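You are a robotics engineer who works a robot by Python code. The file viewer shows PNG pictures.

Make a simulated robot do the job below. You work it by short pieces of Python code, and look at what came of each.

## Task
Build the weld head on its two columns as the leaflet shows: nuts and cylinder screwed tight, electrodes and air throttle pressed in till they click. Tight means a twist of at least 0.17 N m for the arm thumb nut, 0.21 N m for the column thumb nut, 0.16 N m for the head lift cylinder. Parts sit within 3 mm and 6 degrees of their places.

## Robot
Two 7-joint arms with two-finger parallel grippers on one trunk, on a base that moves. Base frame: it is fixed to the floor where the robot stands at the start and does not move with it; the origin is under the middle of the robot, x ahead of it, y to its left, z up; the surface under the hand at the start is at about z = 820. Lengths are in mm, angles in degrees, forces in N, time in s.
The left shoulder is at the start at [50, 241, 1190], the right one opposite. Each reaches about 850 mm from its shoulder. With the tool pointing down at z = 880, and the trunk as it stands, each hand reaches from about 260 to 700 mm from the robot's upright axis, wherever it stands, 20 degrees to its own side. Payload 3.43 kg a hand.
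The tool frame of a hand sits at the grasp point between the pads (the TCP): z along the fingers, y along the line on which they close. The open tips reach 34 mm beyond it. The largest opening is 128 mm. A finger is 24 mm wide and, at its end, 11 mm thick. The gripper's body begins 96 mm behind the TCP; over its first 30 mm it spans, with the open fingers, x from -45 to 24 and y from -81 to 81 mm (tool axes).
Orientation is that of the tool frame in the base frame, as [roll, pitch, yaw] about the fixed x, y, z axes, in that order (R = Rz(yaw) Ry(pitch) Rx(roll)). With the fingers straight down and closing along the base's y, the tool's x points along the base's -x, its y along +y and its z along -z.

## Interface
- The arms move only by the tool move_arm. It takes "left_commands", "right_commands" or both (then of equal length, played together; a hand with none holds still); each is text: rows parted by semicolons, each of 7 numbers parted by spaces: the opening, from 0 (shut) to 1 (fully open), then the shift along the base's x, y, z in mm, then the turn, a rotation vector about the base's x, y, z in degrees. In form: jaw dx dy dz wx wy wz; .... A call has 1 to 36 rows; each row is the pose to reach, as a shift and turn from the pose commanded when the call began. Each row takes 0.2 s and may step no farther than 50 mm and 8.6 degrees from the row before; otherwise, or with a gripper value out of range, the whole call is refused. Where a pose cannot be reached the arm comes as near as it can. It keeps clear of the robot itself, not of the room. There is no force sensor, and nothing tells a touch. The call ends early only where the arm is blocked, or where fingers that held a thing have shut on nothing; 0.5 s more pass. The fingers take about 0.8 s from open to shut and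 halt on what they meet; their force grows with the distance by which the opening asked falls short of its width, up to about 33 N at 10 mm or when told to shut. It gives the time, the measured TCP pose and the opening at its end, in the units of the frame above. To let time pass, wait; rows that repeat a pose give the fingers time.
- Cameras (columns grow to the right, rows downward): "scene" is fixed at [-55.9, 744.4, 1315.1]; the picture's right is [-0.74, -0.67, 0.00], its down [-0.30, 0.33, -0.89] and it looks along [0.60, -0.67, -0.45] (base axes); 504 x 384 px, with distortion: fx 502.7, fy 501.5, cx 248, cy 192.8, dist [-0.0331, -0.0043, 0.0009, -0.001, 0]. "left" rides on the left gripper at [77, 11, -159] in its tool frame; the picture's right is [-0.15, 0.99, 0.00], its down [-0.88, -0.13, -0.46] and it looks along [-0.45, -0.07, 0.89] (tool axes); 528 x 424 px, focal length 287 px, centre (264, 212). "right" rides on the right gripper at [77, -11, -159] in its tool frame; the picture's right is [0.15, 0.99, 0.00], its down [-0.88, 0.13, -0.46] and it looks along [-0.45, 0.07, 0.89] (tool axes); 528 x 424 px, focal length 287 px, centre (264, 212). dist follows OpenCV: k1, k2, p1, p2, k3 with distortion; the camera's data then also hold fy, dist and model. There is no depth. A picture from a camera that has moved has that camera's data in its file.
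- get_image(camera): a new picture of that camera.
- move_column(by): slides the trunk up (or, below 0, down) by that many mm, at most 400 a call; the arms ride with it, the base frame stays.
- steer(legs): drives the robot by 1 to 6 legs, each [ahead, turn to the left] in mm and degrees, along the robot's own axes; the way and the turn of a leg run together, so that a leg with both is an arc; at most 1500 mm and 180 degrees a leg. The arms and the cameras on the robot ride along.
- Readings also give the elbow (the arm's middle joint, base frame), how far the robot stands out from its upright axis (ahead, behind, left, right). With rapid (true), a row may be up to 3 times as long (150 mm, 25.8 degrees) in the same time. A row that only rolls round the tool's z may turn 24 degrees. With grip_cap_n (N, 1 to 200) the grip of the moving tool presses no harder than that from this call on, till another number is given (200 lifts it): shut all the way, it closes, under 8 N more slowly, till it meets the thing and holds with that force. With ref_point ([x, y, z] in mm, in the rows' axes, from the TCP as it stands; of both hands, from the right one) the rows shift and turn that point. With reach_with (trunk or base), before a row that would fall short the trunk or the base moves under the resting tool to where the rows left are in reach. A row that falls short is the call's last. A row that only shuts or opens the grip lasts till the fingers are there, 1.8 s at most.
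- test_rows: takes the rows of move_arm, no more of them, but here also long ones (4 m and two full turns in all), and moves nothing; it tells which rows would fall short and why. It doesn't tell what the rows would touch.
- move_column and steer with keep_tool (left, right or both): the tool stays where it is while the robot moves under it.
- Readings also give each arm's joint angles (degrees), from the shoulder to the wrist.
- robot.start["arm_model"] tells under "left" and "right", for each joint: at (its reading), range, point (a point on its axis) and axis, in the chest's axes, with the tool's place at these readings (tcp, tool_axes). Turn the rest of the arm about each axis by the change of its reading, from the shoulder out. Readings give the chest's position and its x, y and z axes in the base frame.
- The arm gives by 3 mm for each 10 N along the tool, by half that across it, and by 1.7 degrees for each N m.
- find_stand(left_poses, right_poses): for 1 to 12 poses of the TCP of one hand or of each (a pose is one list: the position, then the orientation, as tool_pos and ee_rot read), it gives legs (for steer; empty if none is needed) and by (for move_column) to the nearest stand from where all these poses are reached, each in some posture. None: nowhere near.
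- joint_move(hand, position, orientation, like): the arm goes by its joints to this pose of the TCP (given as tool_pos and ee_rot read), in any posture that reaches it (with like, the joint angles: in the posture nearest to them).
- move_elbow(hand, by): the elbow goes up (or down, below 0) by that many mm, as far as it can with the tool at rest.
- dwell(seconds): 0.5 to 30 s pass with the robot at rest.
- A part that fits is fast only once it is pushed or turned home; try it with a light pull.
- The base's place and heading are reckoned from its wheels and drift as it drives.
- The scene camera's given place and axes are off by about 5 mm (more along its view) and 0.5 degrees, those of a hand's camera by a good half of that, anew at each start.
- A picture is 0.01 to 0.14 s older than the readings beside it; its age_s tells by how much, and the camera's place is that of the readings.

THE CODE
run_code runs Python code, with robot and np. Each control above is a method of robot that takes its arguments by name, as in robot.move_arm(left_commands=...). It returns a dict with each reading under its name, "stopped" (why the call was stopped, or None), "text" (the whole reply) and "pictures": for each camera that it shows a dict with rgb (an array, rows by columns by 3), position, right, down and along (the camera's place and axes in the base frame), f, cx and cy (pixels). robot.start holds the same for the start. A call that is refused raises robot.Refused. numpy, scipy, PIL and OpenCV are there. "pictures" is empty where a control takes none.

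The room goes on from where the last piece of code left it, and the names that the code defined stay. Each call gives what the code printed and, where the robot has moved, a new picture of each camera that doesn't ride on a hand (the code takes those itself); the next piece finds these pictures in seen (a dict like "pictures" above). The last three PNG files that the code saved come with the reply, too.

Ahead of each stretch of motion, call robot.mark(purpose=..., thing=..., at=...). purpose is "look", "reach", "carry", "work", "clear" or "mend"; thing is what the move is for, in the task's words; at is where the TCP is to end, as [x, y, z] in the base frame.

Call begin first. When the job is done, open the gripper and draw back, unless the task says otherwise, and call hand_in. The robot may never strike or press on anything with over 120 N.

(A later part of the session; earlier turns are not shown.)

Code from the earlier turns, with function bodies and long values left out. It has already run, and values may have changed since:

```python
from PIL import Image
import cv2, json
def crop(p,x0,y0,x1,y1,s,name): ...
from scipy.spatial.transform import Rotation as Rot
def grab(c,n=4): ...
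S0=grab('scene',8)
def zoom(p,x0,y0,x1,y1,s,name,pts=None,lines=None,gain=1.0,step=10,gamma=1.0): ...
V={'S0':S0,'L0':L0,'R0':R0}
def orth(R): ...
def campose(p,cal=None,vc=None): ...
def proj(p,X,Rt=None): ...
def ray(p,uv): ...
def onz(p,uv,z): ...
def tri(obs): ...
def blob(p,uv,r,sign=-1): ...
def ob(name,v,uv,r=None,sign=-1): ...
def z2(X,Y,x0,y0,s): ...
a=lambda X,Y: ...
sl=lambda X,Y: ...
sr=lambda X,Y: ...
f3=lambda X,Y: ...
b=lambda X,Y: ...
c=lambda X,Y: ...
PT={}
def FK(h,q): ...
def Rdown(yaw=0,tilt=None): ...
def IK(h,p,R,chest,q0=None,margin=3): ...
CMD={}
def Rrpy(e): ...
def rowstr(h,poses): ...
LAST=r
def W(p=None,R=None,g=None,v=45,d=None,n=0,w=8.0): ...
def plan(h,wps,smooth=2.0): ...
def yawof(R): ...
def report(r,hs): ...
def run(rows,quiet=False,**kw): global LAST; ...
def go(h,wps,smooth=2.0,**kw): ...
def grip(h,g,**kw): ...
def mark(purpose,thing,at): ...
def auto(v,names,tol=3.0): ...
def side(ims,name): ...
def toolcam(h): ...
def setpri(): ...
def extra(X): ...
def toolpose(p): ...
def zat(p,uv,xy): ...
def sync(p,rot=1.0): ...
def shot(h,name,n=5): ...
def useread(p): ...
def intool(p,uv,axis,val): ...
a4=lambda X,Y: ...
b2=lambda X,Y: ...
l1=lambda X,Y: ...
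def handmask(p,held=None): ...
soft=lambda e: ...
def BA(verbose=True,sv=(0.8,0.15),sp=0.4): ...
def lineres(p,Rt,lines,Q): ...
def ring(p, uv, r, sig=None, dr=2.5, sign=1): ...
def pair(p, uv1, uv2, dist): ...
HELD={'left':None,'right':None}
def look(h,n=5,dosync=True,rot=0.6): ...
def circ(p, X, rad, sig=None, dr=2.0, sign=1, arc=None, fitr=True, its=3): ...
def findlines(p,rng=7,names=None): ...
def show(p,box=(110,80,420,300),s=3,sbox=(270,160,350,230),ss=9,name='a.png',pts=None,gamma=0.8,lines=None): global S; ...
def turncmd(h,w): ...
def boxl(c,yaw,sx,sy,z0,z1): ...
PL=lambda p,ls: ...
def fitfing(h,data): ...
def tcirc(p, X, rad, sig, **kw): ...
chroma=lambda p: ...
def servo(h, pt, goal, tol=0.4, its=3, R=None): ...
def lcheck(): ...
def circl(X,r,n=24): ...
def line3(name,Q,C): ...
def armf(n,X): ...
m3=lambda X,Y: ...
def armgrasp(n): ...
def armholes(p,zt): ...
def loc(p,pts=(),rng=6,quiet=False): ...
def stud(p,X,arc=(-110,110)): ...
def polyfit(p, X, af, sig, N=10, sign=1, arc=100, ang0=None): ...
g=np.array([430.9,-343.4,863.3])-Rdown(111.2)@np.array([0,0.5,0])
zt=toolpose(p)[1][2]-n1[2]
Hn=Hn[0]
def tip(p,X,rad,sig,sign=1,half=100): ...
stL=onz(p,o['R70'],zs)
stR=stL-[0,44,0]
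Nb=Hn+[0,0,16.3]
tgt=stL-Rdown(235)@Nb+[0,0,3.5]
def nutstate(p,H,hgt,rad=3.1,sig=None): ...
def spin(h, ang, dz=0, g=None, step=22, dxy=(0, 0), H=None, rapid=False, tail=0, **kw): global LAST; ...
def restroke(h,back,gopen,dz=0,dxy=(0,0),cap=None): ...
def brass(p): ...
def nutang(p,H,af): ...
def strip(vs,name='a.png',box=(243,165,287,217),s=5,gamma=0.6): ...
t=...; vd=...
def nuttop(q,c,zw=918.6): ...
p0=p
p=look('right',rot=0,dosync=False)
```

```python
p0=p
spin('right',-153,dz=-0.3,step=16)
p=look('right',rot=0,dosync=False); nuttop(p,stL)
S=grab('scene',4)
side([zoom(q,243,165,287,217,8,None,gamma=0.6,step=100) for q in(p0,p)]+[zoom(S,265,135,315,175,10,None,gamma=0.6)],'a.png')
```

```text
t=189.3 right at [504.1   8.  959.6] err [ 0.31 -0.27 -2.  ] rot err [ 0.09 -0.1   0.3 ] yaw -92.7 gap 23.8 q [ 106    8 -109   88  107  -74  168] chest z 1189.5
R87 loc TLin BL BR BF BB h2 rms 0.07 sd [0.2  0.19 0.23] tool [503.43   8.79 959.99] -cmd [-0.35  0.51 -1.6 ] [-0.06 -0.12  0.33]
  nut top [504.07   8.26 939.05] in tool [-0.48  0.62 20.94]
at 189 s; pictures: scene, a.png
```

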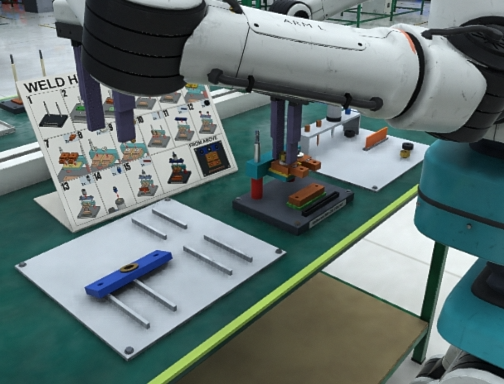

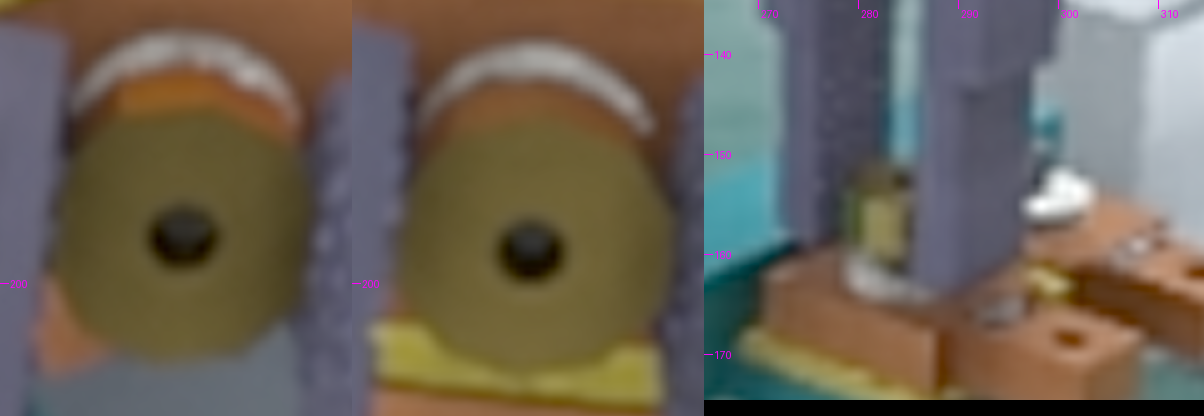

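```python
restroke('right',82,31,dz=0.3)
p=look('right',rot=0,dosync=False); p0=p; print(LAST['right_finger_gap'])
spin('right',-54,step=9)
p=look('right',rot=0,dosync=False)
def topview(p,X,half=20,s=8,gamma=0.6):
    # picture rectified on the plane z=X[2]; x up, y to the left
    k=np.arange(-half*s,half*s)/s; G=np.stack([X[0]-k[:,None]+0*k[None],X[1]-k[None]+0*k[:,None],np.full((len(k),len(k)),X[2])],-1)
    uv=proj(p,G).astype(np.float32); b_=cv2.remap(p['rgbf'].astype(np.float32),uv[...,0],uv[...,1],cv2.INTER_CUBIC)
    return Image.fromarray((255*np.clip(b_/255,0,1)**gamma).astype(np.uint8))
side([topview(q,nuttop(q,stL)) for q in (V['R86'],V['R87'],p0,p)],'a.png')
```

```text
t=191.4 right at [503.9   8.  959.9] err [ 0.11 -0.27 -2.  ] rot err [ 0.12  0.08 -0.  ] yaw -11.0 gap 31.1 q [ 101   10 -103   88  102  -79   87] chest z 1189.8
R88 loc TLin TLf TLb TRin TRf BL BR BF rms 0.10 sd [0.18 0.16 0.14] tool [504.33   7.24 959.95] -cmd [ 0.54 -1.03 -1.94] [-0.11  0.2   0.05]
23.4
t=194.0 right at [505.1   7.5 959.1] err [ 1.31 -0.77 -2.8 ] rot err [0.05 0.13 0.  ] yaw -65.0 gap 22.5 q [ 104    9 -107   88  105  -76  140] chest z 1190.1
R89 loc TLin TLb TRin TRf BL BR BF BB h2 rms 0.17 sd [0.17 0.15 0.15] tool [504.05   6.82 960.47] -cmd [ 0.26 -1.45 -1.43] [0.1  0.09 0.23]
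  nut top [504.03   8.32 938.42] in tool [ 0.47  0.84 21.97]
  nut top [504.07   8.26 939.05] in tool [-0.48  0.62 20.94]
  nut top [504.19   7.92 938.74] in tool [ 0.21  0.7  21.21]
  nut top [504.07   8.21 939.04] in tool [ 1.2   0.62 21.43]
at 194 s; pictures: scene, a.png
```

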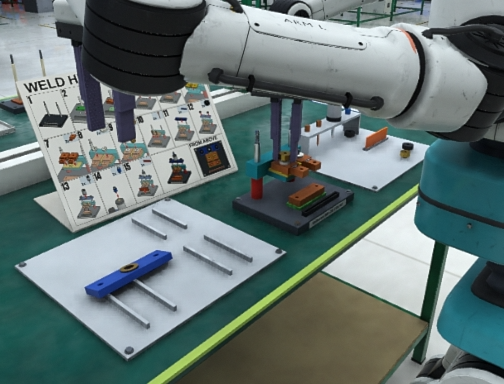

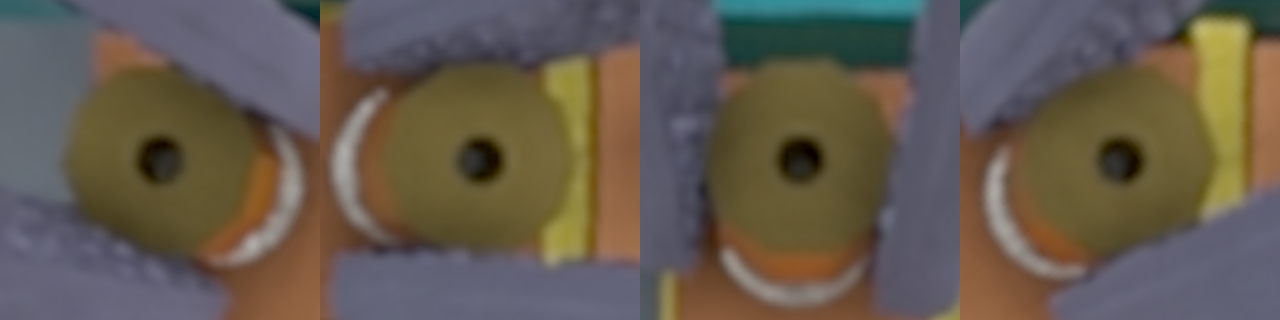

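```python
p0=p
grip('right',0,grip_cap_n=200)
spin('right',-27,step=7)
p=look('right',rot=0,dosync=False)
side([topview(q,nuttop(q,stL)) for q in (p0,p)],'a.png')
print(LAST['right_joint angles'])
```

```text
t=194.5 right at [505.    7.4 959.1] err [ 1.21 -0.87 -2.8 ] rot err [0.05 0.13 0.  ] yaw -65.0 gap 22.3 q [ 104    9 -107   88  105  -76  140] chest z 1190.1
t=195.9 right at [504.7   7.7 959. ] err [ 0.91 -0.57 -2.9 ] rot err [ 0.1 -0.1  0.4] yaw -91.6 gap 23.7 q [ 106    9 -109   89  107  -74  166] chest z 1190.3
R90 loc TLin BL BR BF BB h2 rms 0.05 sd [0.2  0.18 0.23] tool [503.43   7.29 960.53] -cmd [-0.36 -0.99 -1.37] [ 0.01 -0.11  0.53]
  nut top [504.07   8.21 939.04] in tool [ 1.2   0.62 21.43]
  nut top [504.14   8.07 938.81] in tool [ 0.8   0.66 21.72]
[106.5, 8.6, -109.2, 88.7, 107.2, -74.3, 166.5]
at 196 s; pictures: scene, a.png
```

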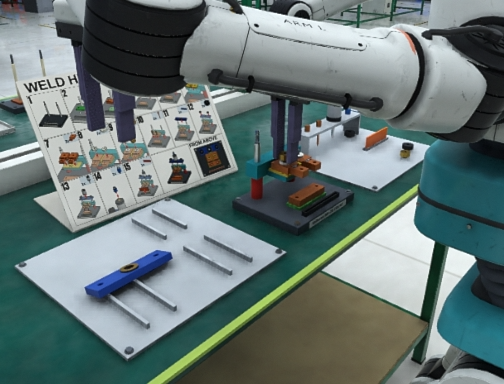

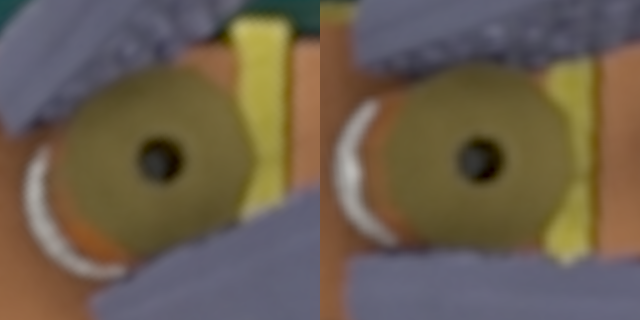

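```python
mark('clear','arm thumb nut',[502,8,1000])
grip('right',31,quiet=True); HELD['right']=None
CMD['right']['p']+=[0,-0.5,-1.6]
n2=PT['n2']
mark('reach','second arm thumb nut',[n2[0],n2[1],863])
go('right',[W(d=[-3,0,38],v=25),W([462,-90,995],-55,g=36),W([n2[0],n2[1]+10,920],50,g=38),W([n2[0],n2[1],883],58,v=20)])
p=look('right',rot=0.3); pf=polyfit(p,n2,23,p['rgbf'][...,2]); X,r_,e=circ(p,n2,3.1,sig=p['rgbf'][...,0]); print(pf,X,r_,e)
assert e<0.15 and np.linalg.norm(X-n2)<3
g=np.array([X[0],X[1],863.])-Rdown(58)@np.array([0,0.7,0])
go('right',[W(g,58,g=34,v=10)],quiet=True)
grip('right',0)
assert 20<LAST['right_finger_gap']<26
p=look('right',rot=0.1); zt=toolpose(p)[1][2]-n2[2]
Hn=tcirc(p,[0,0.7,zt],3.05,p['rgbf'][...,0]); print(Hn); Hn=Hn[0]
HELD['right']=[((-13,13),(-12,12),(zt,zt+17))]
Nb=Hn+[0,0,16.3]; stR=np.array([504.3,-35.9,931.6]); tgt=stR-Rdown(236)@Nb+[0,0,6]
mark('carry','second arm thumb nut',[504,-36,965])
go('right',[W(d=[0,0,40],R=62,v=25),W([460,-200,990],150),W(tgt+[-4,-8,45],228),W(tgt+[0,0,15],236,v=20),W(tgt,v=10)])
p=look('right',rot=0.3); nutstate(p,Hn,16.3)
t=campose(p)[1]; vd=np.degrees(np.arctan2(t[1]+36,t[0]-504.3)); print('washer',circ(p,[504.3,-36,918.6],11.4,sig=p['rgbf'][...,2],sign=-1,arc=(vd-50,vd+50),fitr=False),'nut1',circ(p,[504.1,8,938.8],3,sig=p['rgbf'][...,0]))
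zoom(p,190,90,340,230,4,'a.png',step=20,pts=[proj(p,stR)])
```

```text
t=201.8 right at [ 432.  -391.2  883.4] err [2.47 0.95 0.4 ] rot err [0.05 0.08 0.  ] yaw 58.0 gap 36.9 q [ 100   80 -115  115   85  -76  -23] chest z 1190.7
R91 loc TRout TRf rms 0.04 sd [0.14 0.24 0.78] tool [ 432.74 -391.44  882.85] -cmd [ 3.22  0.71 -0.15] [0.19 0.04 0.07]
(array([ 429.62, -392.3 ]), np.float64(23.16), np.float64(3.9), np.float64(0.066), 90) [ 429.73 -392.13  840.97] 2.966828021328064 0.34798902553515826
Traceback (most recent call last):
  File "code83", line 9, in <module>
    assert e<0.15 and np.linalg.norm(X-n2)<3
           ^^^^^^^^^^^^^^^^^^^^^^^^^^^^^^^^^
AssertionError
at 202 s; pictures: scene
```

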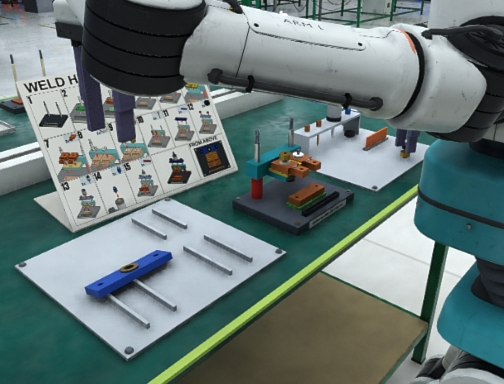

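```python
g=np.array([429.6,-392.3,863.])-Rdown(58)@np.array([0,0.7,0])
go('right',[W(g+[0.3,0,0],58,g=34,v=10)],quiet=True)
grip('right',0)
assert 20<LAST['right_finger_gap']<26
p=look('right',rot=0.1); zt=toolpose(p)[1][2]-n2[2]
Hn=tcirc(p,[0,0.7,zt],3.05,p['rgbf'][...,0],dr=3); print(Hn); Hn=Hn[0]
HELD['right']=[((-13,13),(-12,12),(zt,zt+17))]
Nb=Hn+[0,0,16.3]; stR=np.array([504.3,-35.9,931.6]); tgt=stR-Rdown(236)@Nb+[0,0,6]
mark('carry','second arm thumb nut',[504,-36,965])
go('right',[W(d=[0,0,40],R=62,v=25),W([460,-200,990],150),W(tgt+[-4,-8,45],228),W(tgt+[0,0,15],236,v=20),W(tgt,v=10)])
p=look('right',rot=0.3); nutstate(p,Hn,16.3)
t=campose(p)[1]; vd=np.degrees(np.arctan2(t[1]+36,t[0]-504.3)); print('washer',circ(p,[504.3,-36,918.6],11.4,sig=p['rgbf'][...,2],sign=-1,arc=(vd-50,vd+50),fitr=False),'nut1',circ(p,[504.1,8,938.8],3,sig=p['rgbf'][...,0]))
zoom(p,190,90,340,230,4,'a.png',step=20,pts=[proj(p,stR)])
```

```text
t=204.1 right at [ 428.6 -394.1  861. ] err [-1.89 -1.43 -2.  ] rot err [ 0.14  0.03 -0.1 ] yaw 57.9 gap 23.5 q [  98   80 -116  114   83  -72  -23] chest z 1190.7
R92 loc TRout TRf rms 0.05 sd [0.1  0.23 0.78] tool [ 429.53 -393.77  861.84] -cmd [-0.97 -1.1  -1.16] [ 0.09 -0.11  0.01]
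(array([-1.06,  0.67, 20.87]), np.float64(3.0483492595160744), np.float64(0.05605591139312594))
t=210.0 right at [502.8 -33.3 975.2] err [-1.53  1.35  0.43] rot err [0.03 0.22 0.2 ] yaw -123.8 gap 23.5 q [ 100   18  -99   94  100  -84 -161] chest z 1189.7
R93 loc TRin BL BR BF BB h2 rms 0.11 sd [0.2  0.2  0.16] tool [502.57 -33.93 975.32] -cmd [-1.76  0.72  0.54] [0.06 0.4  0.17]
  nut bottom [502.29 -35.14 938.14] hole in tool [-0.98  0.83 20.87] 3.14 0.08
washer (array([504.73, -36.43, 918.6 ]), np.float64(11.399918859238957), np.float64(0.3516696549996558)) nut1 (array([504.32,   8.14, 938.8 ]), np.float64(2.9888492394951145), np.float64(0.036581970604934455))
at 210 s; pictures: scene, a.png
```

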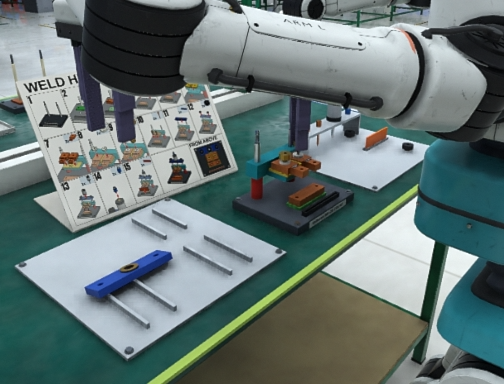

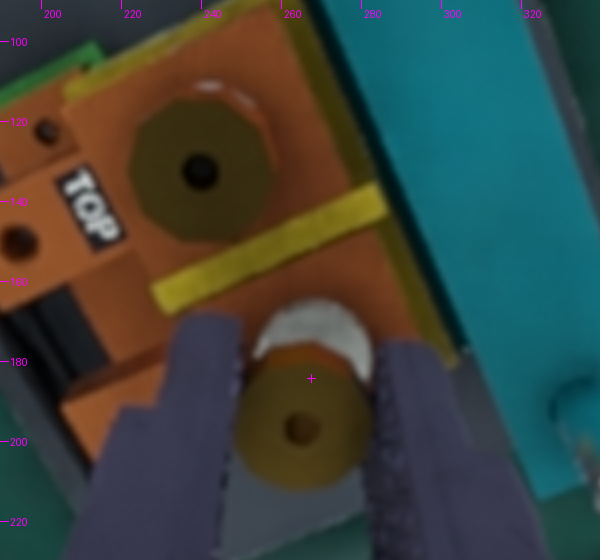

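```python
go('right',[W(d=[1.6,-0.65,-4],n=1.5),W(d=[0,0,-8.6],v=3.5)],smooth=1.5)
p=look('right',rot=0,dosync=False); nutstate(p,Hn,16.3)
print('nut1',circ(p,[504.1,8,938.8],3,sig=p['rgbf'][...,0]))
```

```text
t=211.4 right at [506.6 -35.4 963.2] err [ 2.43 -0.82  0.48] rot err [-0.02 -0.12 -0.05] yaw -124.0 gap 23.6 q [  99   18  -99   94   98  -83 -161] chest z 1189.8
R94 loc TRin BL BR BF BB h2 rms 0.09 sd [0.19 0.19 0.15] tool [504.56 -34.43 964.43] -cmd [0.38 0.14 1.72] [-0.02 -0.01  0.  ]
  nut bottom [504.45 -35.69 927.26] hole in tool [-1.12  0.61 20.87] 2.79 0.05
nut1 (array([504.38,   8.05, 938.8 ]), np.float64(3.0229414558533754), np.float64(0.05729019656727179))
at 211 s; pictures: scene
```

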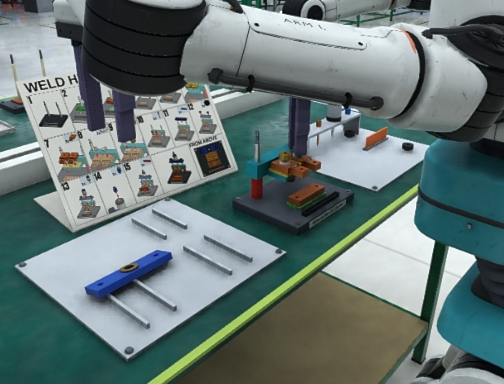

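```python
mark('work','second arm thumb nut',[504,-36,960])
spin('right',-324,dz=-0.9,H=(-1,0.3))
p=look('right',rot=0,dosync=False); nutstate(p,Hn,16.3); X=nuttop(p,stR)
```

```text
t=215.0 right at [503.9 -33.1 962.9] err [0.37 1.49 1.08] rot err [ 0.56 -0.19 -0.05] yaw -88.0 gap 22.6 q [ 119   10 -125   95  120  -62  156] chest z 1189.5
R95 loc TRin TRf BL BR BF BB h2 rms 0.13 sd [0.18 0.17 0.17] tool [503.42 -33.92 963.1 ] -cmd [-0.11  0.66  1.28] [ 0.49 -0.16  0.01]
  nut bottom [504.17 -34.67 925.92] hole in tool [-2.06  0.59 20.87] 2.9 0.05
  nut top [504.2  -36.29 941.09] in tool [-2.56  0.67 21.98]
at 215 s; pictures: scene
```

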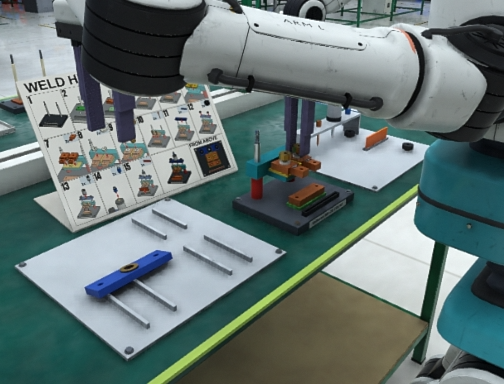

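```python
ims=[topview(p,X)]
for i in range(3):
    restroke('right',324,31,dxy=(0.5,-1.7) if i==0 else (0,0),dz=0.6)
    assert 21.5<LAST['right_finger_gap']<24.6
    spin('right',-324,dz=-0.9)
    p=look('right',rot=0,dosync=False); X=nuttop(p,stR); ims.append(topview(p,X))
    Rt,tt=toolpose(p); lag=np.degrees(Rot.from_matrix(Rt@CMD['right']['R'].T).as_rotvec())[2]
    if lag>0.35 or np.linalg.norm(tt[:2]-X[:2])>2.8 or tt[2]<957: break
side(ims,'a.png')
```

```text
t=219.2 right at [504.4 -37.9 962.2] err [ 0.37 -1.61 -0.22] rot err [-0.19 -0.01  0.15] yaw -123.8 gap 31.3 q [  98   18  -99   95   98  -83 -161] chest z 1190.1
t=223.4 right at [505.3 -37.2 960.9] err [ 1.27 -0.91 -0.62] rot err [ 0.47 -0.49 -0.05] yaw -88.0 gap 22.4 q [ 118   11 -124   95  119  -62  157] chest z 1189.9
R96 loc TRin TRf BL BR BF BB h2 rms 0.15 sd [0.17 0.16 0.17] tool [503.61 -36.51 961.46] -cmd [-0.42 -0.22 -0.06] [ 0.51 -0.44 -0.01]
  nut top [504.56 -37.06 939.94] in tool [-0.76  0.79 21.51]
t=227.7 right at [505.8 -36.7 963.1] err [ 1.77 -0.41  0.98] rot err [-0.13 -0.29  0.05] yaw -123.9 gap 31.3 q [  99   18 -100   94   98  -83 -161] chest z 1188.3
t=231.8 right at [504.1 -35.3 961.5] err [0.07 0.99 0.28] rot err [ 0.46 -0.39 -0.15] yaw -88.1 gap 22.2 q [ 118   11 -123   95  118  -63  157] chest z 1188.8
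R97 loc TRin TRf BL BR BF BB h2 rms 0.13 sd [0.17 0.17 0.16] tool [503.35 -35.7  961.79] -cmd [-0.68  0.59  0.57] [ 0.4  -0.37 -0.19]
  nut top [504.19 -36.5  939.3 ] in tool [-0.96  0.71 22.48]
t=236.0 right at [503.9 -38.5 962.2] err [-0.13 -2.21  0.38] rot err [ 0.26 -0.07 -0.15] yaw -124.1 gap 31.0 q [  99   18  -99   95   98  -83 -161] chest z 1190.5
t=240.1 right at [504.1 -35.7 960.5] err [ 0.07  0.59 -0.42] rot err [ 0.46 -0.39 -0.15] yaw -88.1 gap 22.2 q [ 118   11 -124   95  118  -63  157] chest z 1190.0
R98 loc TRin TRf BL BR BF BB h2 rms 0.14 sd [0.18 0.17 0.18] tool [503.4  -36.14 961.23] -cmd [-0.63  0.15  0.31] [ 0.41 -0.33  0.13]
  nut top [504.26 -36.51 937.98] in tool [-0.54  0.75 23.25]
at 240 s; pictures: scene, a.png
```

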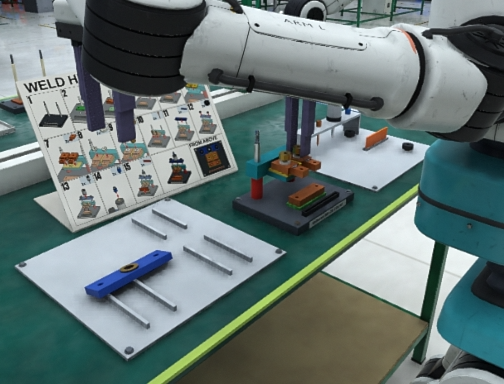

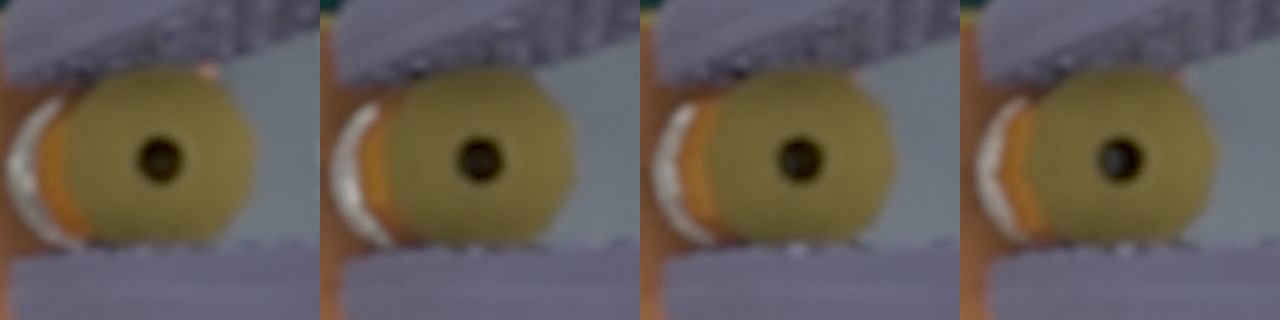

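```python
ims=[]
restroke('right',250,31,dz=0.0)
spin('right',-196,dz=-0.4)
p=look('right',rot=0,dosync=False); X=nuttop(p,stR); ims.append(topview(p,X))
spin('right',-54,step=11)
p=look('right',rot=0,dosync=False); X=nuttop(p,stR); ims.append(topview(p,X))
S=grab('scene',4)
side(ims+[zoom(S,270,135,320,175,8,None,gamma=0.6)],'a.png')
```

```text
t=243.7 right at [504.5 -37.4 962.3] err [ 0.47 -1.11  1.38] rot err [-0.09  0.08  0.05] yaw 162.1 gap 31.2 q [ 101   18 -102   94  100  -81  -87] chest z 1189.4
t=246.8 right at [504.  -35.4 959.6] err [-0.03  0.89 -0.92] rot err [ 0.15 -0.16  0.15] yaw -33.8 gap 23.8 q [ 112   14 -116   95  111  -69  106] chest z 1189.5
R99 loc TLin TLb TRin TRf BL BR BF rms 0.14 sd [0.19 0.2  0.13] tool [504.38 -37.01 960.65] -cmd [ 0.35 -0.72  0.13] [ 0.16 -0.11  0.2 ]
  nut top [504.79 -36.31 937.61] in tool [ 0.06  0.78 23.04]
t=248.3 right at [504.7 -36.1 960.2] err [ 0.67  0.19 -0.32] rot err [ 0.15 -0.    0.85] yaw -87.1 gap 22.3 q [ 117   11 -122   94  117  -64  156] chest z 1189.5
R100 loc TRin TRf BL BR BF BB h2 rms 0.11 sd [0.17 0.16 0.17] tool [503.39 -35.97 960.66] -cmd [-0.64  0.31  0.15] [ 0.2  -0.14  1.  ]
  nut top [504.13 -36.43 937.97] in tool [-0.55  0.69 22.69]
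at 248 s; pictures: scene, a.png
```

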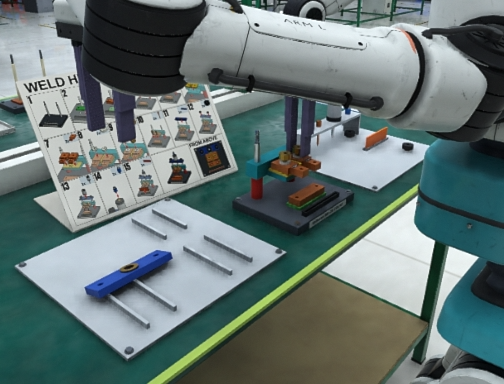

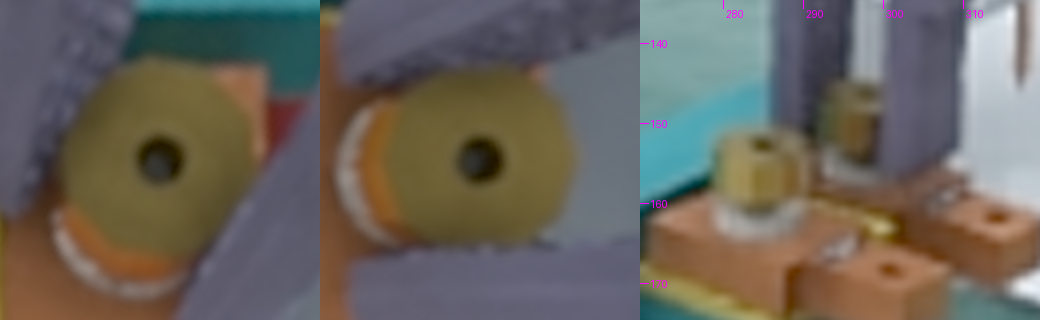

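```python
mark('clear','second arm thumb nut',[495,-36,1000])
grip('right',31,quiet=True); HELD['right']=None
e1=PT['e1']; print(e1,PT['e2'],'tip',zat(S0,sr(614,429),PT['e2']),'head bottom',zat(S0,sr(621,286),PT['e2']))
mark('reach','electrode',[e1[0],e1[1],922])
go('right',[W(d=[-6,0,36],v=25),W([492,-125,1000],-62),W([e1[0]-8,e1[1]+6,980],-6,g=34),W([e1[0],e1[1],948],0,v=20)])
p=look('right',rot=0.3)
for n in('e1','e2'): print(n,tip(p,PT[n],7.3,p['rgbf'][...,2]),circ(p,PT[n],7.3,sig=p['rgbf'][...,2],arc=(-100,100)))
show(p,box=(100,110,340,260),s=4,sbox=(250,90,400,200),ss=5,pts=[e1,PT['e2']]); V['S5']=S5=S
```

```text
[ 628.64 -243.5   900.47] [ 629.31 -294.64  900.46] tip [ 628.51 -295.16  831.23] head bottom [ 629.   -294.84  887.63]
t=252.5 right at [ 630.6 -244.1  949.4] err [ 1.96 -0.6   1.4 ] rot err [ 0.2  0.2 -0.3] yaw -0.3 gap 34.4 q [ 104   32 -117   71  108  -77   34] chest z 1188.8
R101 loc TRin BR BB rms 0.08 sd [0.3  0.27 0.59] tool [ 630.62 -244.43  949.21] -cmd [ 1.98 -0.94  1.21] [ 0.09 -0.   -0.22]
e1 (array([ 628.6 , -244.35,  900.47]), np.float64(0.41062852174723324)) (array([ 629.5 , -244.19,  900.47]), np.float64(6.557776891464479), np.float64(0.0553354708108562))
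e2 (array([ 628.86, -294.03,  900.46]), np.float64(0.34445151882933434)) (array([ 629.43, -294.33,  900.46]), np.float64(6.746456909915173), np.float64(0.07347740865060748))
at 253 s; pictures: scene, a.png
```

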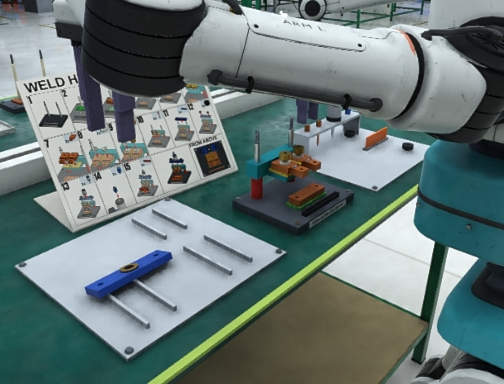

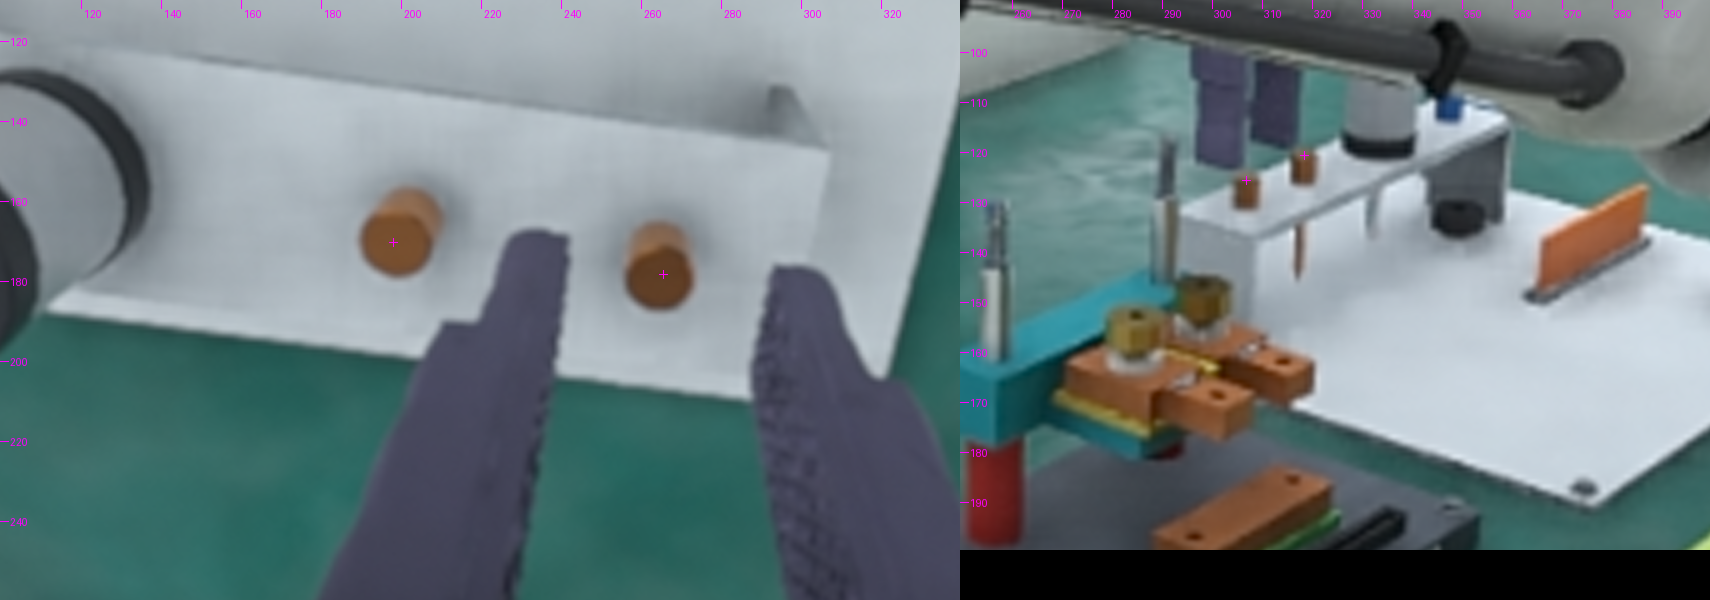

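```python
R101=p
def pick_el(X):
    go('right',[W([X[0],X[1]-0.6,923],0,g=27,v=12)],quiet=True)
    grip('right',0)
    assert 10<LAST['right_finger_gap']<16
    p=look('right',rot=0.1); zt=toolpose(p)[1][2]-900.5
    He=tcirc(p,[0,0.6,zt],6.7,p['rgbf'][...,2]-p['rgbf'][...,0],arc=(-70,70),fitr=False,dr=3); print(He)
    HELD['right']=[((-8,8),(-8,8),(zt,zt+15)),((-4,4),(-4,4),(zt,zt+70))]
    return He[0]
He=pick_el([629.5,-244.2])
mark('carry','electrode',[462,8,955])
go('right',[W(d=[0,0,70],v=20),W([500,-140,1040]),W([464,-10,1045]),W([462.5,7.5,1022],0,v=15)])
p=look('right',rot=0.3); Rt,tt=toolpose(p)
print(tcirc(p,He,6.7,p['rgbf'][...,2]-p['rgbf'][...,0],arc=(-70,70),fitr=False))
hL=np.array([462.5,8,916.7]); hR=np.array([462.5,-36,916.7])
show(p,box=(190,125,310,225),s=7,sbox=(275,105,345,185),ss=9,pts=[hL,hR,Rt@(He+[0,0,69.3])+tt,Rt@He+tt])
```

```text
t=254.7 right at [ 628.7 -245.7  922.1] err [-0.8 -0.9 -0.9] rot err [ 0.1  0.2 -0. ] yaw -0.0 gap 12.6 q [ 102   32 -118   71  108  -73   34] chest z 1190.3
R102 loc TRin BR BB rms 0.09 sd [0.27 0.24 0.56] tool [ 629.2  -245.59  922.  ] -cmd [-0.3  -0.79 -1.  ] [0.16 0.04 0.1 ]
(array([ 0.27,  1.08, 21.5 ]), np.float64(6.699991557820553), np.float64(0.031916658437585045))
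t=258.0 right at [ 462.6   10.2 1020.8] err [ 0.1  2.7 -1.2] rot err [ 0.1  0.2 -0. ] yaw -0.0 gap 12.6 q [ 118    9 -109   96  117  -75   78] chest z 1189.9
R103 loc TLin TLf TRin TRf BL BR BF rms 0.12 sd [0.27 0.32 0.19] tool [ 462.78    9.48 1021.34] -cmd [ 0.28  1.98 -0.66] [0.09 0.16 0.12]
(array([-3.88,  1.91, 21.5 ]), np.float64(6.699999765416848), np.float64(0.0471109180590699))
at 258 s; pictures: scene, a.png
```

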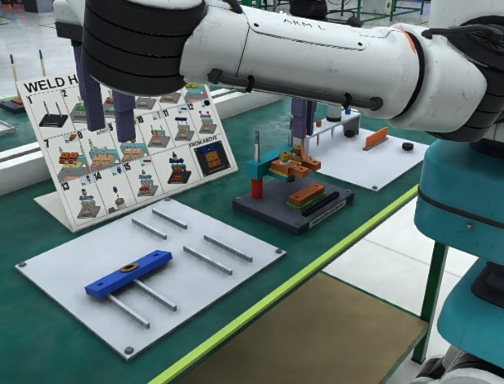

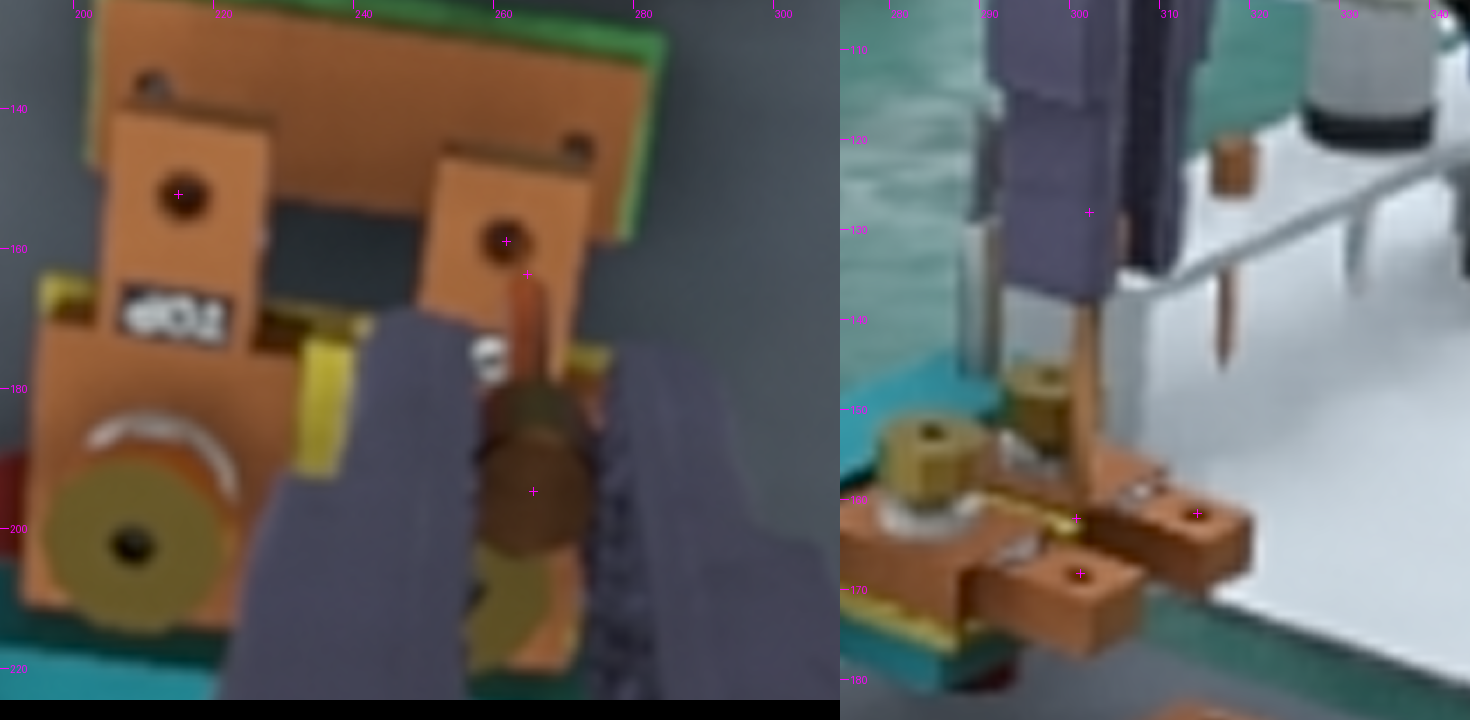

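```python
for X in(hL,hR): print(circ(p,X,3.5,sig=p['rgbf'][...,0]))
hR=np.array([462.7,-35.2,916.7])
Rk=Rdown(0,[0,-1.8,0]); up=-Rk[:,2]
def elpose(hole,s):  # head's underside s mm above the arm's top
    return hole+s*up-Rk@(He+[0,0,15])
mark('work','electrode',elpose(hL,0))
go('right',[W(elpose(hL,58),Rk,v=6),W(elpose(hL,40),v=6)],smooth=1.5)
p=look('right',rot=0,dosync=False); Rt,tt=toolpose(p); print('head underside',Rt@(He+[0,0,15])+tt,'want',hL+40*up)
show(p,box=(225,140,305,215),s=6,sbox=(280,125,330,195),ss=7)
```

```text
(array([462.65,   7.87, 916.7 ]), np.float64(3.2490124860385885), np.float64(0.19154226659329643))
(array([462.61, -35.36, 916.7 ]), np.float64(3.186240258769708), np.float64(0.1284565601755522))
t=259.7 right at [459.2   6.5 995.3] err [-1.16 -0.42  2.13] rot err [ 0.  -0.2 -0. ] yaw -0.0 gap 12.6 q [ 116    9 -111  100  112  -71   82] chest z 1189.9
R104 loc TLin TLf TRin TRf BL BR h1 h2 rms 0.07 sd [0.19 0.18 0.15] tool [459.61   6.74 995.01] -cmd [-0.76 -0.18  1.85] [-0.   -0.28  0.07]
head underside [460.66   7.82 958.53] want [461.24   8.   956.68]
at 260 s; pictures: scene, a.png
```

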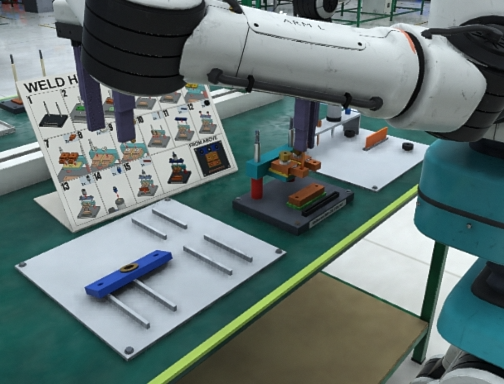

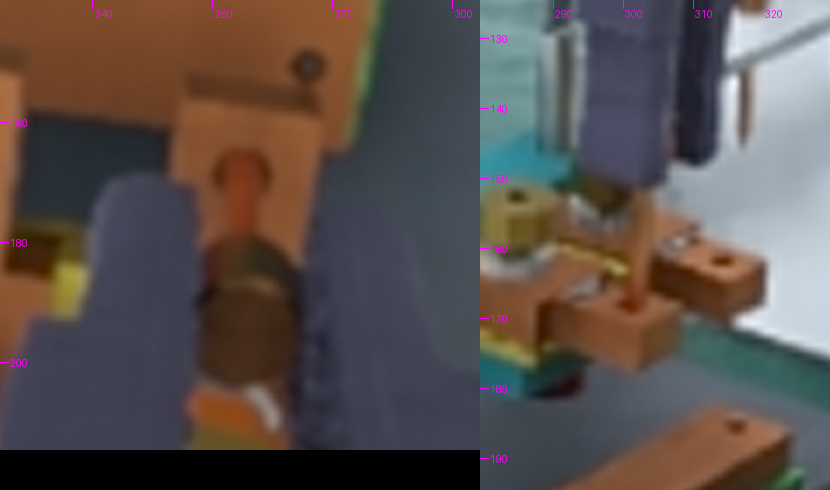

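```python
go('right',[W(elpose(hL,8)+[0.3,0,0],v=14),W(elpose(hL,-1.5)+[0.3,0,0],v=5)],smooth=1.5)
def elstate(p):
    Rt,tt=toolpose(p); print('  head underside',Rt@(He+[0,0,15])+tt)
p=look('right',rot=0,dosync=False); elstate(p)
show(p,box=(225,140,305,215),s=6,sbox=(280,135,330,205),ss=7)
```

```text
t=261.2 right at [459.9   6.8 953.4] err [-2.07 -0.12  1.71] rot err [0.1 0.  0.1] yaw 0.1 gap 12.6 q [ 113    8 -115  100  108  -66   84] chest z 1189.8
R105 loc TLin TLf TRin TRf BL BR BF h1 h2 rms 0.27 sd [0.15 0.14 0.14] tool [461.48   6.69 953.4 ] -cmd [-0.48 -0.23  1.71] [-0.   -0.06  0.08]
  head underside [462.4    7.77 916.91]
at 261 s; pictures: scene, a.png
```

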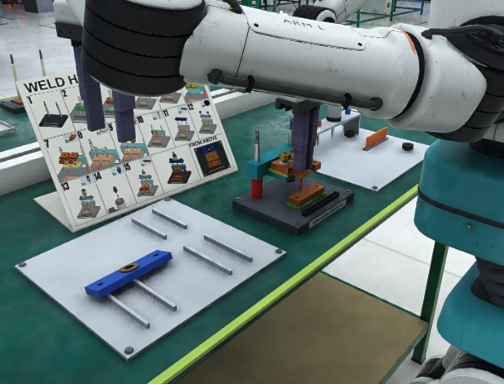

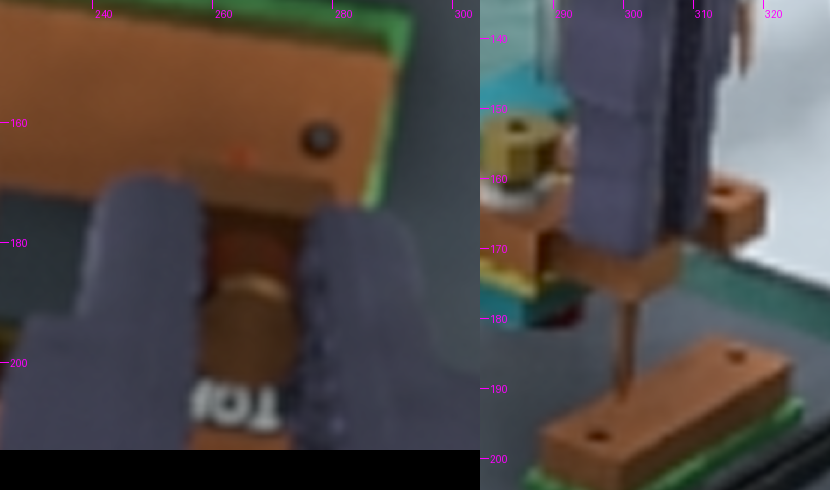

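```python
p0=p; Sa=S
go('right',[W(d=-6.5*up,v=2.5)],smooth=1)
p=look('right',rot=0,dosync=False); elstate(p)
S=grab('scene',6)
for q in(p0,p): print(circ(q,hR,3.5,sig=q['rgbf'][...,0]))
print([zat(s,blob(s,(314.2,161.6),3),hR)[2] for s in(S5,Sa,S)])
side([zoom(q,235,150,295,215,6,None,gamma=0.6) for q in(p0,p)]+[zoom(s,285,150,325,200,8,None,gamma=0.7) for s in(Sa,S)],'a.png')
```

```text
t=262.0 right at [461.9   6.2 951.8] err [-0.27 -0.72  6.61] rot err [ 0.1 -0.   0. ] yaw 0.0 gap 12.6 q [ 113    8 -115  100  108  -66   84] chest z 1190.4
R106 loc TLin TLf TRin TRf BL BR h1 h2 rms 0.11 sd [0.15 0.14 0.13] tool [461.91   7.06 952.41] -cmd [-0.26  0.14  7.22] [ 0.06 -0.06  0.  ]
  head underside [462.83   8.18 915.93]
(array([462.63, -35.47, 916.7 ]), np.float64(3.2370891078481723), np.float64(0.21160026163242954))
(array([462.36, -35.38, 916.7 ]), np.float64(3.253901836950521), np.float64(0.23390003254329597))
[np.float64(909.4062267287997), np.float64(917.226495737505), np.float64(907.7661750086268)]
at 262 s; pictures: scene, a.png
```

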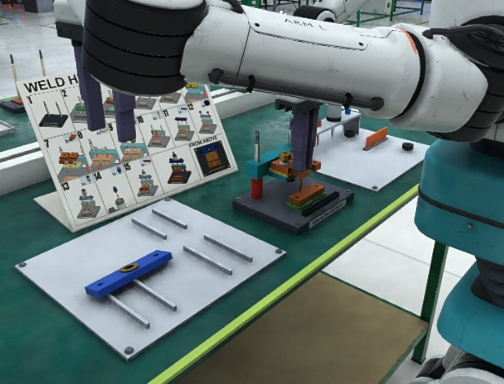

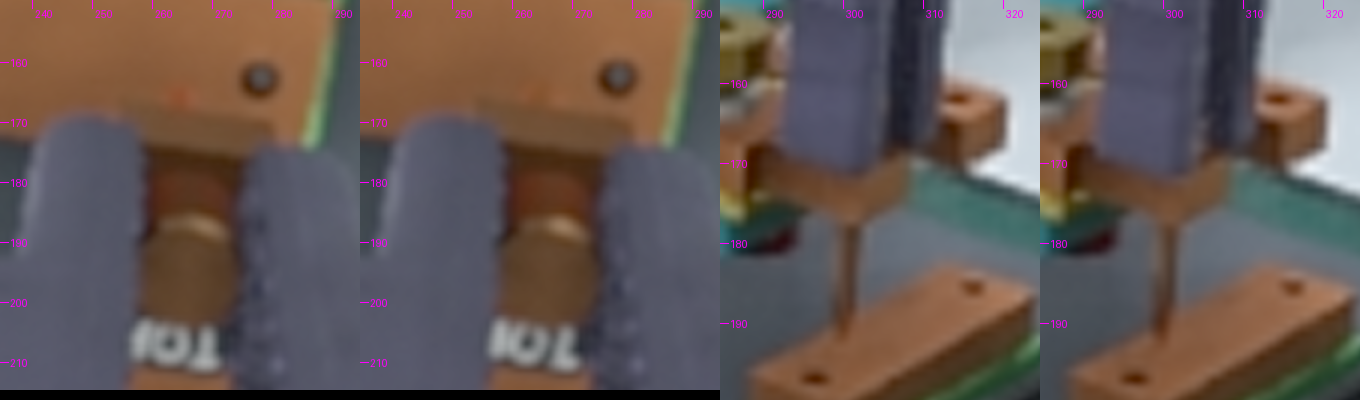

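```python
p1=p; Sb=S
go('right',[W(d=10.5*up,v=4)],smooth=1)
p=look('right',rot=0,dosync=False); elstate(p)
S=grab('scene',6)
print(circ(p,hR,3.5,sig=p['rgbf'][...,0],dr=3))
side([zoom(q,235,150,295,215,6,None,gamma=0.6) for q in(p1,p)]+[zoom(s,285,150,325,200,8,None,gamma=0.7) for s in(Sb,S)],'a.png')
```

```text
t=263.3 right at [460.9   6.  952.4] err [-0.94 -0.92 -3.29] rot err [ 0.2   0.1  -0.09] yaw -0.1 gap 12.6 q [ 113    8 -114  100  108  -66   84] chest z 1188.3
R107 loc TLin TLf TRin TRf BL BR BF h1 h2 rms 0.24 sd [0.15 0.15 0.14] tool [462.01   6.6  953.54] -cmd [ 0.16 -0.32 -2.14] [ 0.05 -0.06  0.09]
  head underside [462.92   7.71 917.06]
(array([463.  , -35.99, 916.7 ]), np.float64(3.2426068789394615), np.float64(0.18838247651629111))
at 263 s; pictures: scene, a.png
```

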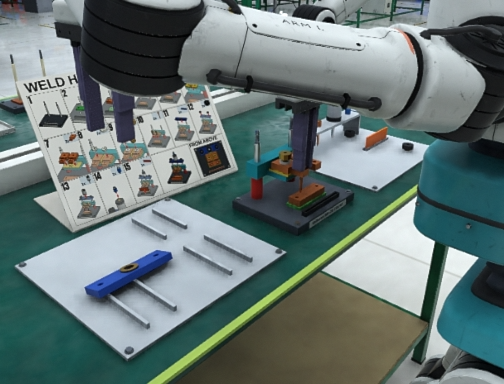

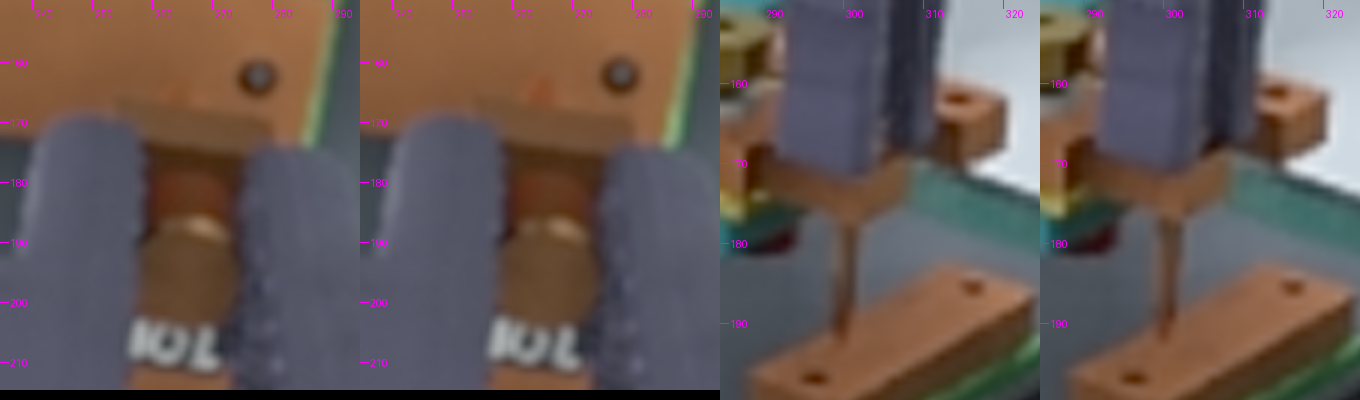

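```python
mark('clear','electrode',[460,7,990])
go('right',[W(d=-3.8*up,n=1)],smooth=1,quiet=True)
grip('right',26,quiet=True); HELD['right']=None; CMD['right']['p']+=[-0.3,0,1.5]
e2=np.array([629.4,-294.3,900.5])
mark('reach','second electrode',[e2[0],e2[1],923])
go('right',[W(d=34*up,v=25),W([490,-130,1000],0),W([e2[0]-10,e2[1]+10,980],g=30),W([e2[0],e2[1],946],0,v=20)],quiet=True)
p=look('right',rot=0.3); X,r_,e=circ(p,e2,6.7,sig=p['rgbf'][...,2],arc=(-100,100)); print(X,r_,e)
assert e<0.15 and np.linalg.norm(X-e2)<2
R108=p; V['S6']=S6=grab('scene',6)
He=pick_el(X)
mark('carry','second electrode',[462,-36,953])
go('right',[W(d=[0,0,70],v=20),W([500,-160,1040]),W(elpose(hR,88)+[2,-8,0],Rk),W(elpose(hR,65),v=15)])
p=look('right',rot=0.2); Rt,tt=toolpose(p); print('tip',Rt@(He+[0,0,69.3])+tt,circ(p,hR,3.5,sig=p['rgbf'][...,0]))
show(p,box=(220,125,340,225),s=6,sbox=(275,105,345,205),ss=6,pts=[hR,Rt@(He+[0,0,69.3])+tt,Rt@He+tt])
```

```text
R108 loc TRin TRout BR BB rms 0.04 sd [0.28 0.29 0.14] tool [ 628.76 -295.46  945.87] -cmd [-0.64 -1.16 -0.13] [-0.15  0.14  0.11]
[ 629.58 -294.36  900.5 ] 6.565947215596811 0.059790050120469444
t=270.2 right at [ 628.7 -294.   921.8] err [-0.88  0.96 -1.2 ] rot err [-0.1  0.1 -0.1] yaw -0.1 gap 12.5 q [ 103   37 -121   70  108  -73   28] chest z 1189.6
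R109 loc TRin TRout BR BB rms 0.04 sd [0.32 0.26 0.14] tool [ 629.85 -294.38  921.19] -cmd [ 0.27  0.59 -1.81] [-0.07 -0.01  0.16]
(array([ 0.88,  0.79, 20.69]), np.float64(6.700006808801987), np.float64(0.044051495187914076))
t=273.6 right at [ 458.7  -35.5 1019.3] err [-1.72  0.49  1.94] rot err [-0.1  0.3 -0. ] yaw -0.0 gap 12.5 q [ 120   17 -112  105  115  -72   79] chest z 1190.2
R110 loc TLin TLf TRin TRf BL BR BF BB h1 rms 0.09 sd [0.24 0.24 0.18] tool [ 458.12  -35.08 1019.72] -cmd [-2.29  0.92  2.36] [-0.16  0.23 -0.02]
tip [459.7  -34.54 929.75] (array([462.55, -35.48, 916.7 ]), np.float64(3.0220341873023138), np.float64(0.3953199961337829))
at 274 s; pictures: scene, a.png
```

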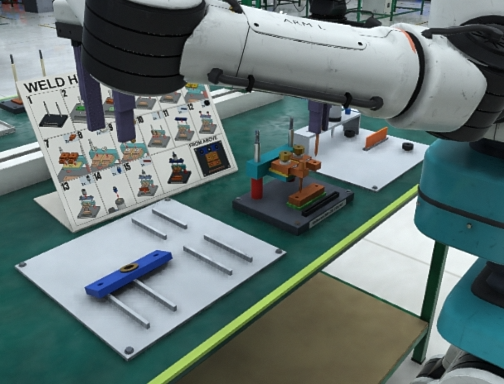

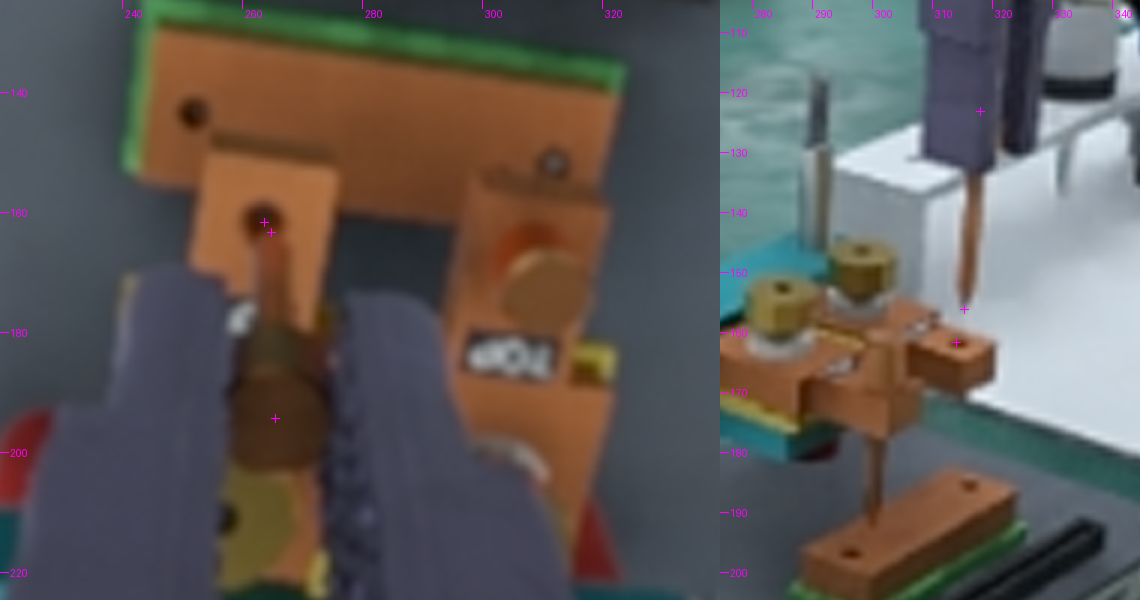

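```python
hR=np.array([462.6,-35.4,916.7])
mark('work','second electrode',elpose(hR,0))
go('right',[W(elpose(hR,58),Rk,v=6),W(elpose(hR,42),v=6)],smooth=1.5)
p=look('right',rot=0,dosync=False); elstate(p); off=toolpose(p)[1]-CMD['right']['p']; assert abs(off[2])<2.5
sync(p,0)
go('right',[W(elpose(hR,8),v=14),W(elpose(hR,0),v=5),W(elpose(hR,-6.5),v=2.5)],smooth=1.5)
p1=look('right',rot=0,dosync=False); elstate(p1); Sb=grab('scene',6)
go('right',[W(d=10.3*up,v=4)],smooth=1)
p=look('right',rot=0,dosync=False); elstate(p); S=grab('scene',6)
side([zoom(q,235,150,295,215,6,None,gamma=0.6) for q in(p1,p)]+[zoom(s,288,145,330,195,8,None,gamma=0.7) for s in(Sb,S)],'a.png')
```

```text
t=275.1 right at [460.8 -37.  993.1] err [-0.24 -0.81 -1.27] rot err [ 0.3   0.3  -0.09] yaw -0.1 gap 12.5 q [ 118   16 -114  105  112  -69   79] chest z 1190.2
R111 loc TLin TLf TRin TRf BL BR BB h1 h2 rms 0.08 sd [0.19 0.18 0.15] tool [461.76 -36.94 993.34] -cmd [ 0.72 -0.75 -1.03] [ 0.21  0.23 -0.04]
  head underside [461.86 -36.02 957.65]
sync right dp [ 0.72 -0.75 -1.03] dw [ 0.21  0.23 -0.04]
t=277.0 right at [461.7 -36.3 952.4] err [-0.86 -0.11  6.5 ] rot err [ 0.1 -0.2 -0.3] yaw -0.3 gap 12.5 q [ 114   15 -117  106  107  -65   82] chest z 1191.4
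R112 loc TLin TLf TRin TRf BL BR BB h1 h2 rms 0.11 sd [0.14 0.14 0.13] tool [462.12 -36.4  952.48] -cmd [-0.44 -0.2   6.58] [ 0.25 -0.19 -0.06]
  head underside [462.48 -35.45 916.79]
t=277.9 right at [462.  -36.2 952.6] err [-0.24 -0.01 -3.59] rot err [ 0.2   0.2  -0.09] yaw -0.1 gap 12.5 q [ 114   15 -117  106  107  -65   81] chest z 1190.2
R113 loc TLin TLf TRin TRf BL BR BF BB h1 h2 rms 0.18 sd [0.15 0.14 0.13] tool [462.51 -36.41 952.75] -cmd [ 0.27 -0.21 -3.44] [ 0.23  0.15 -0.05]
  head underside [462.66 -35.47 917.06]
at 278 s; pictures: scene, a.png
```

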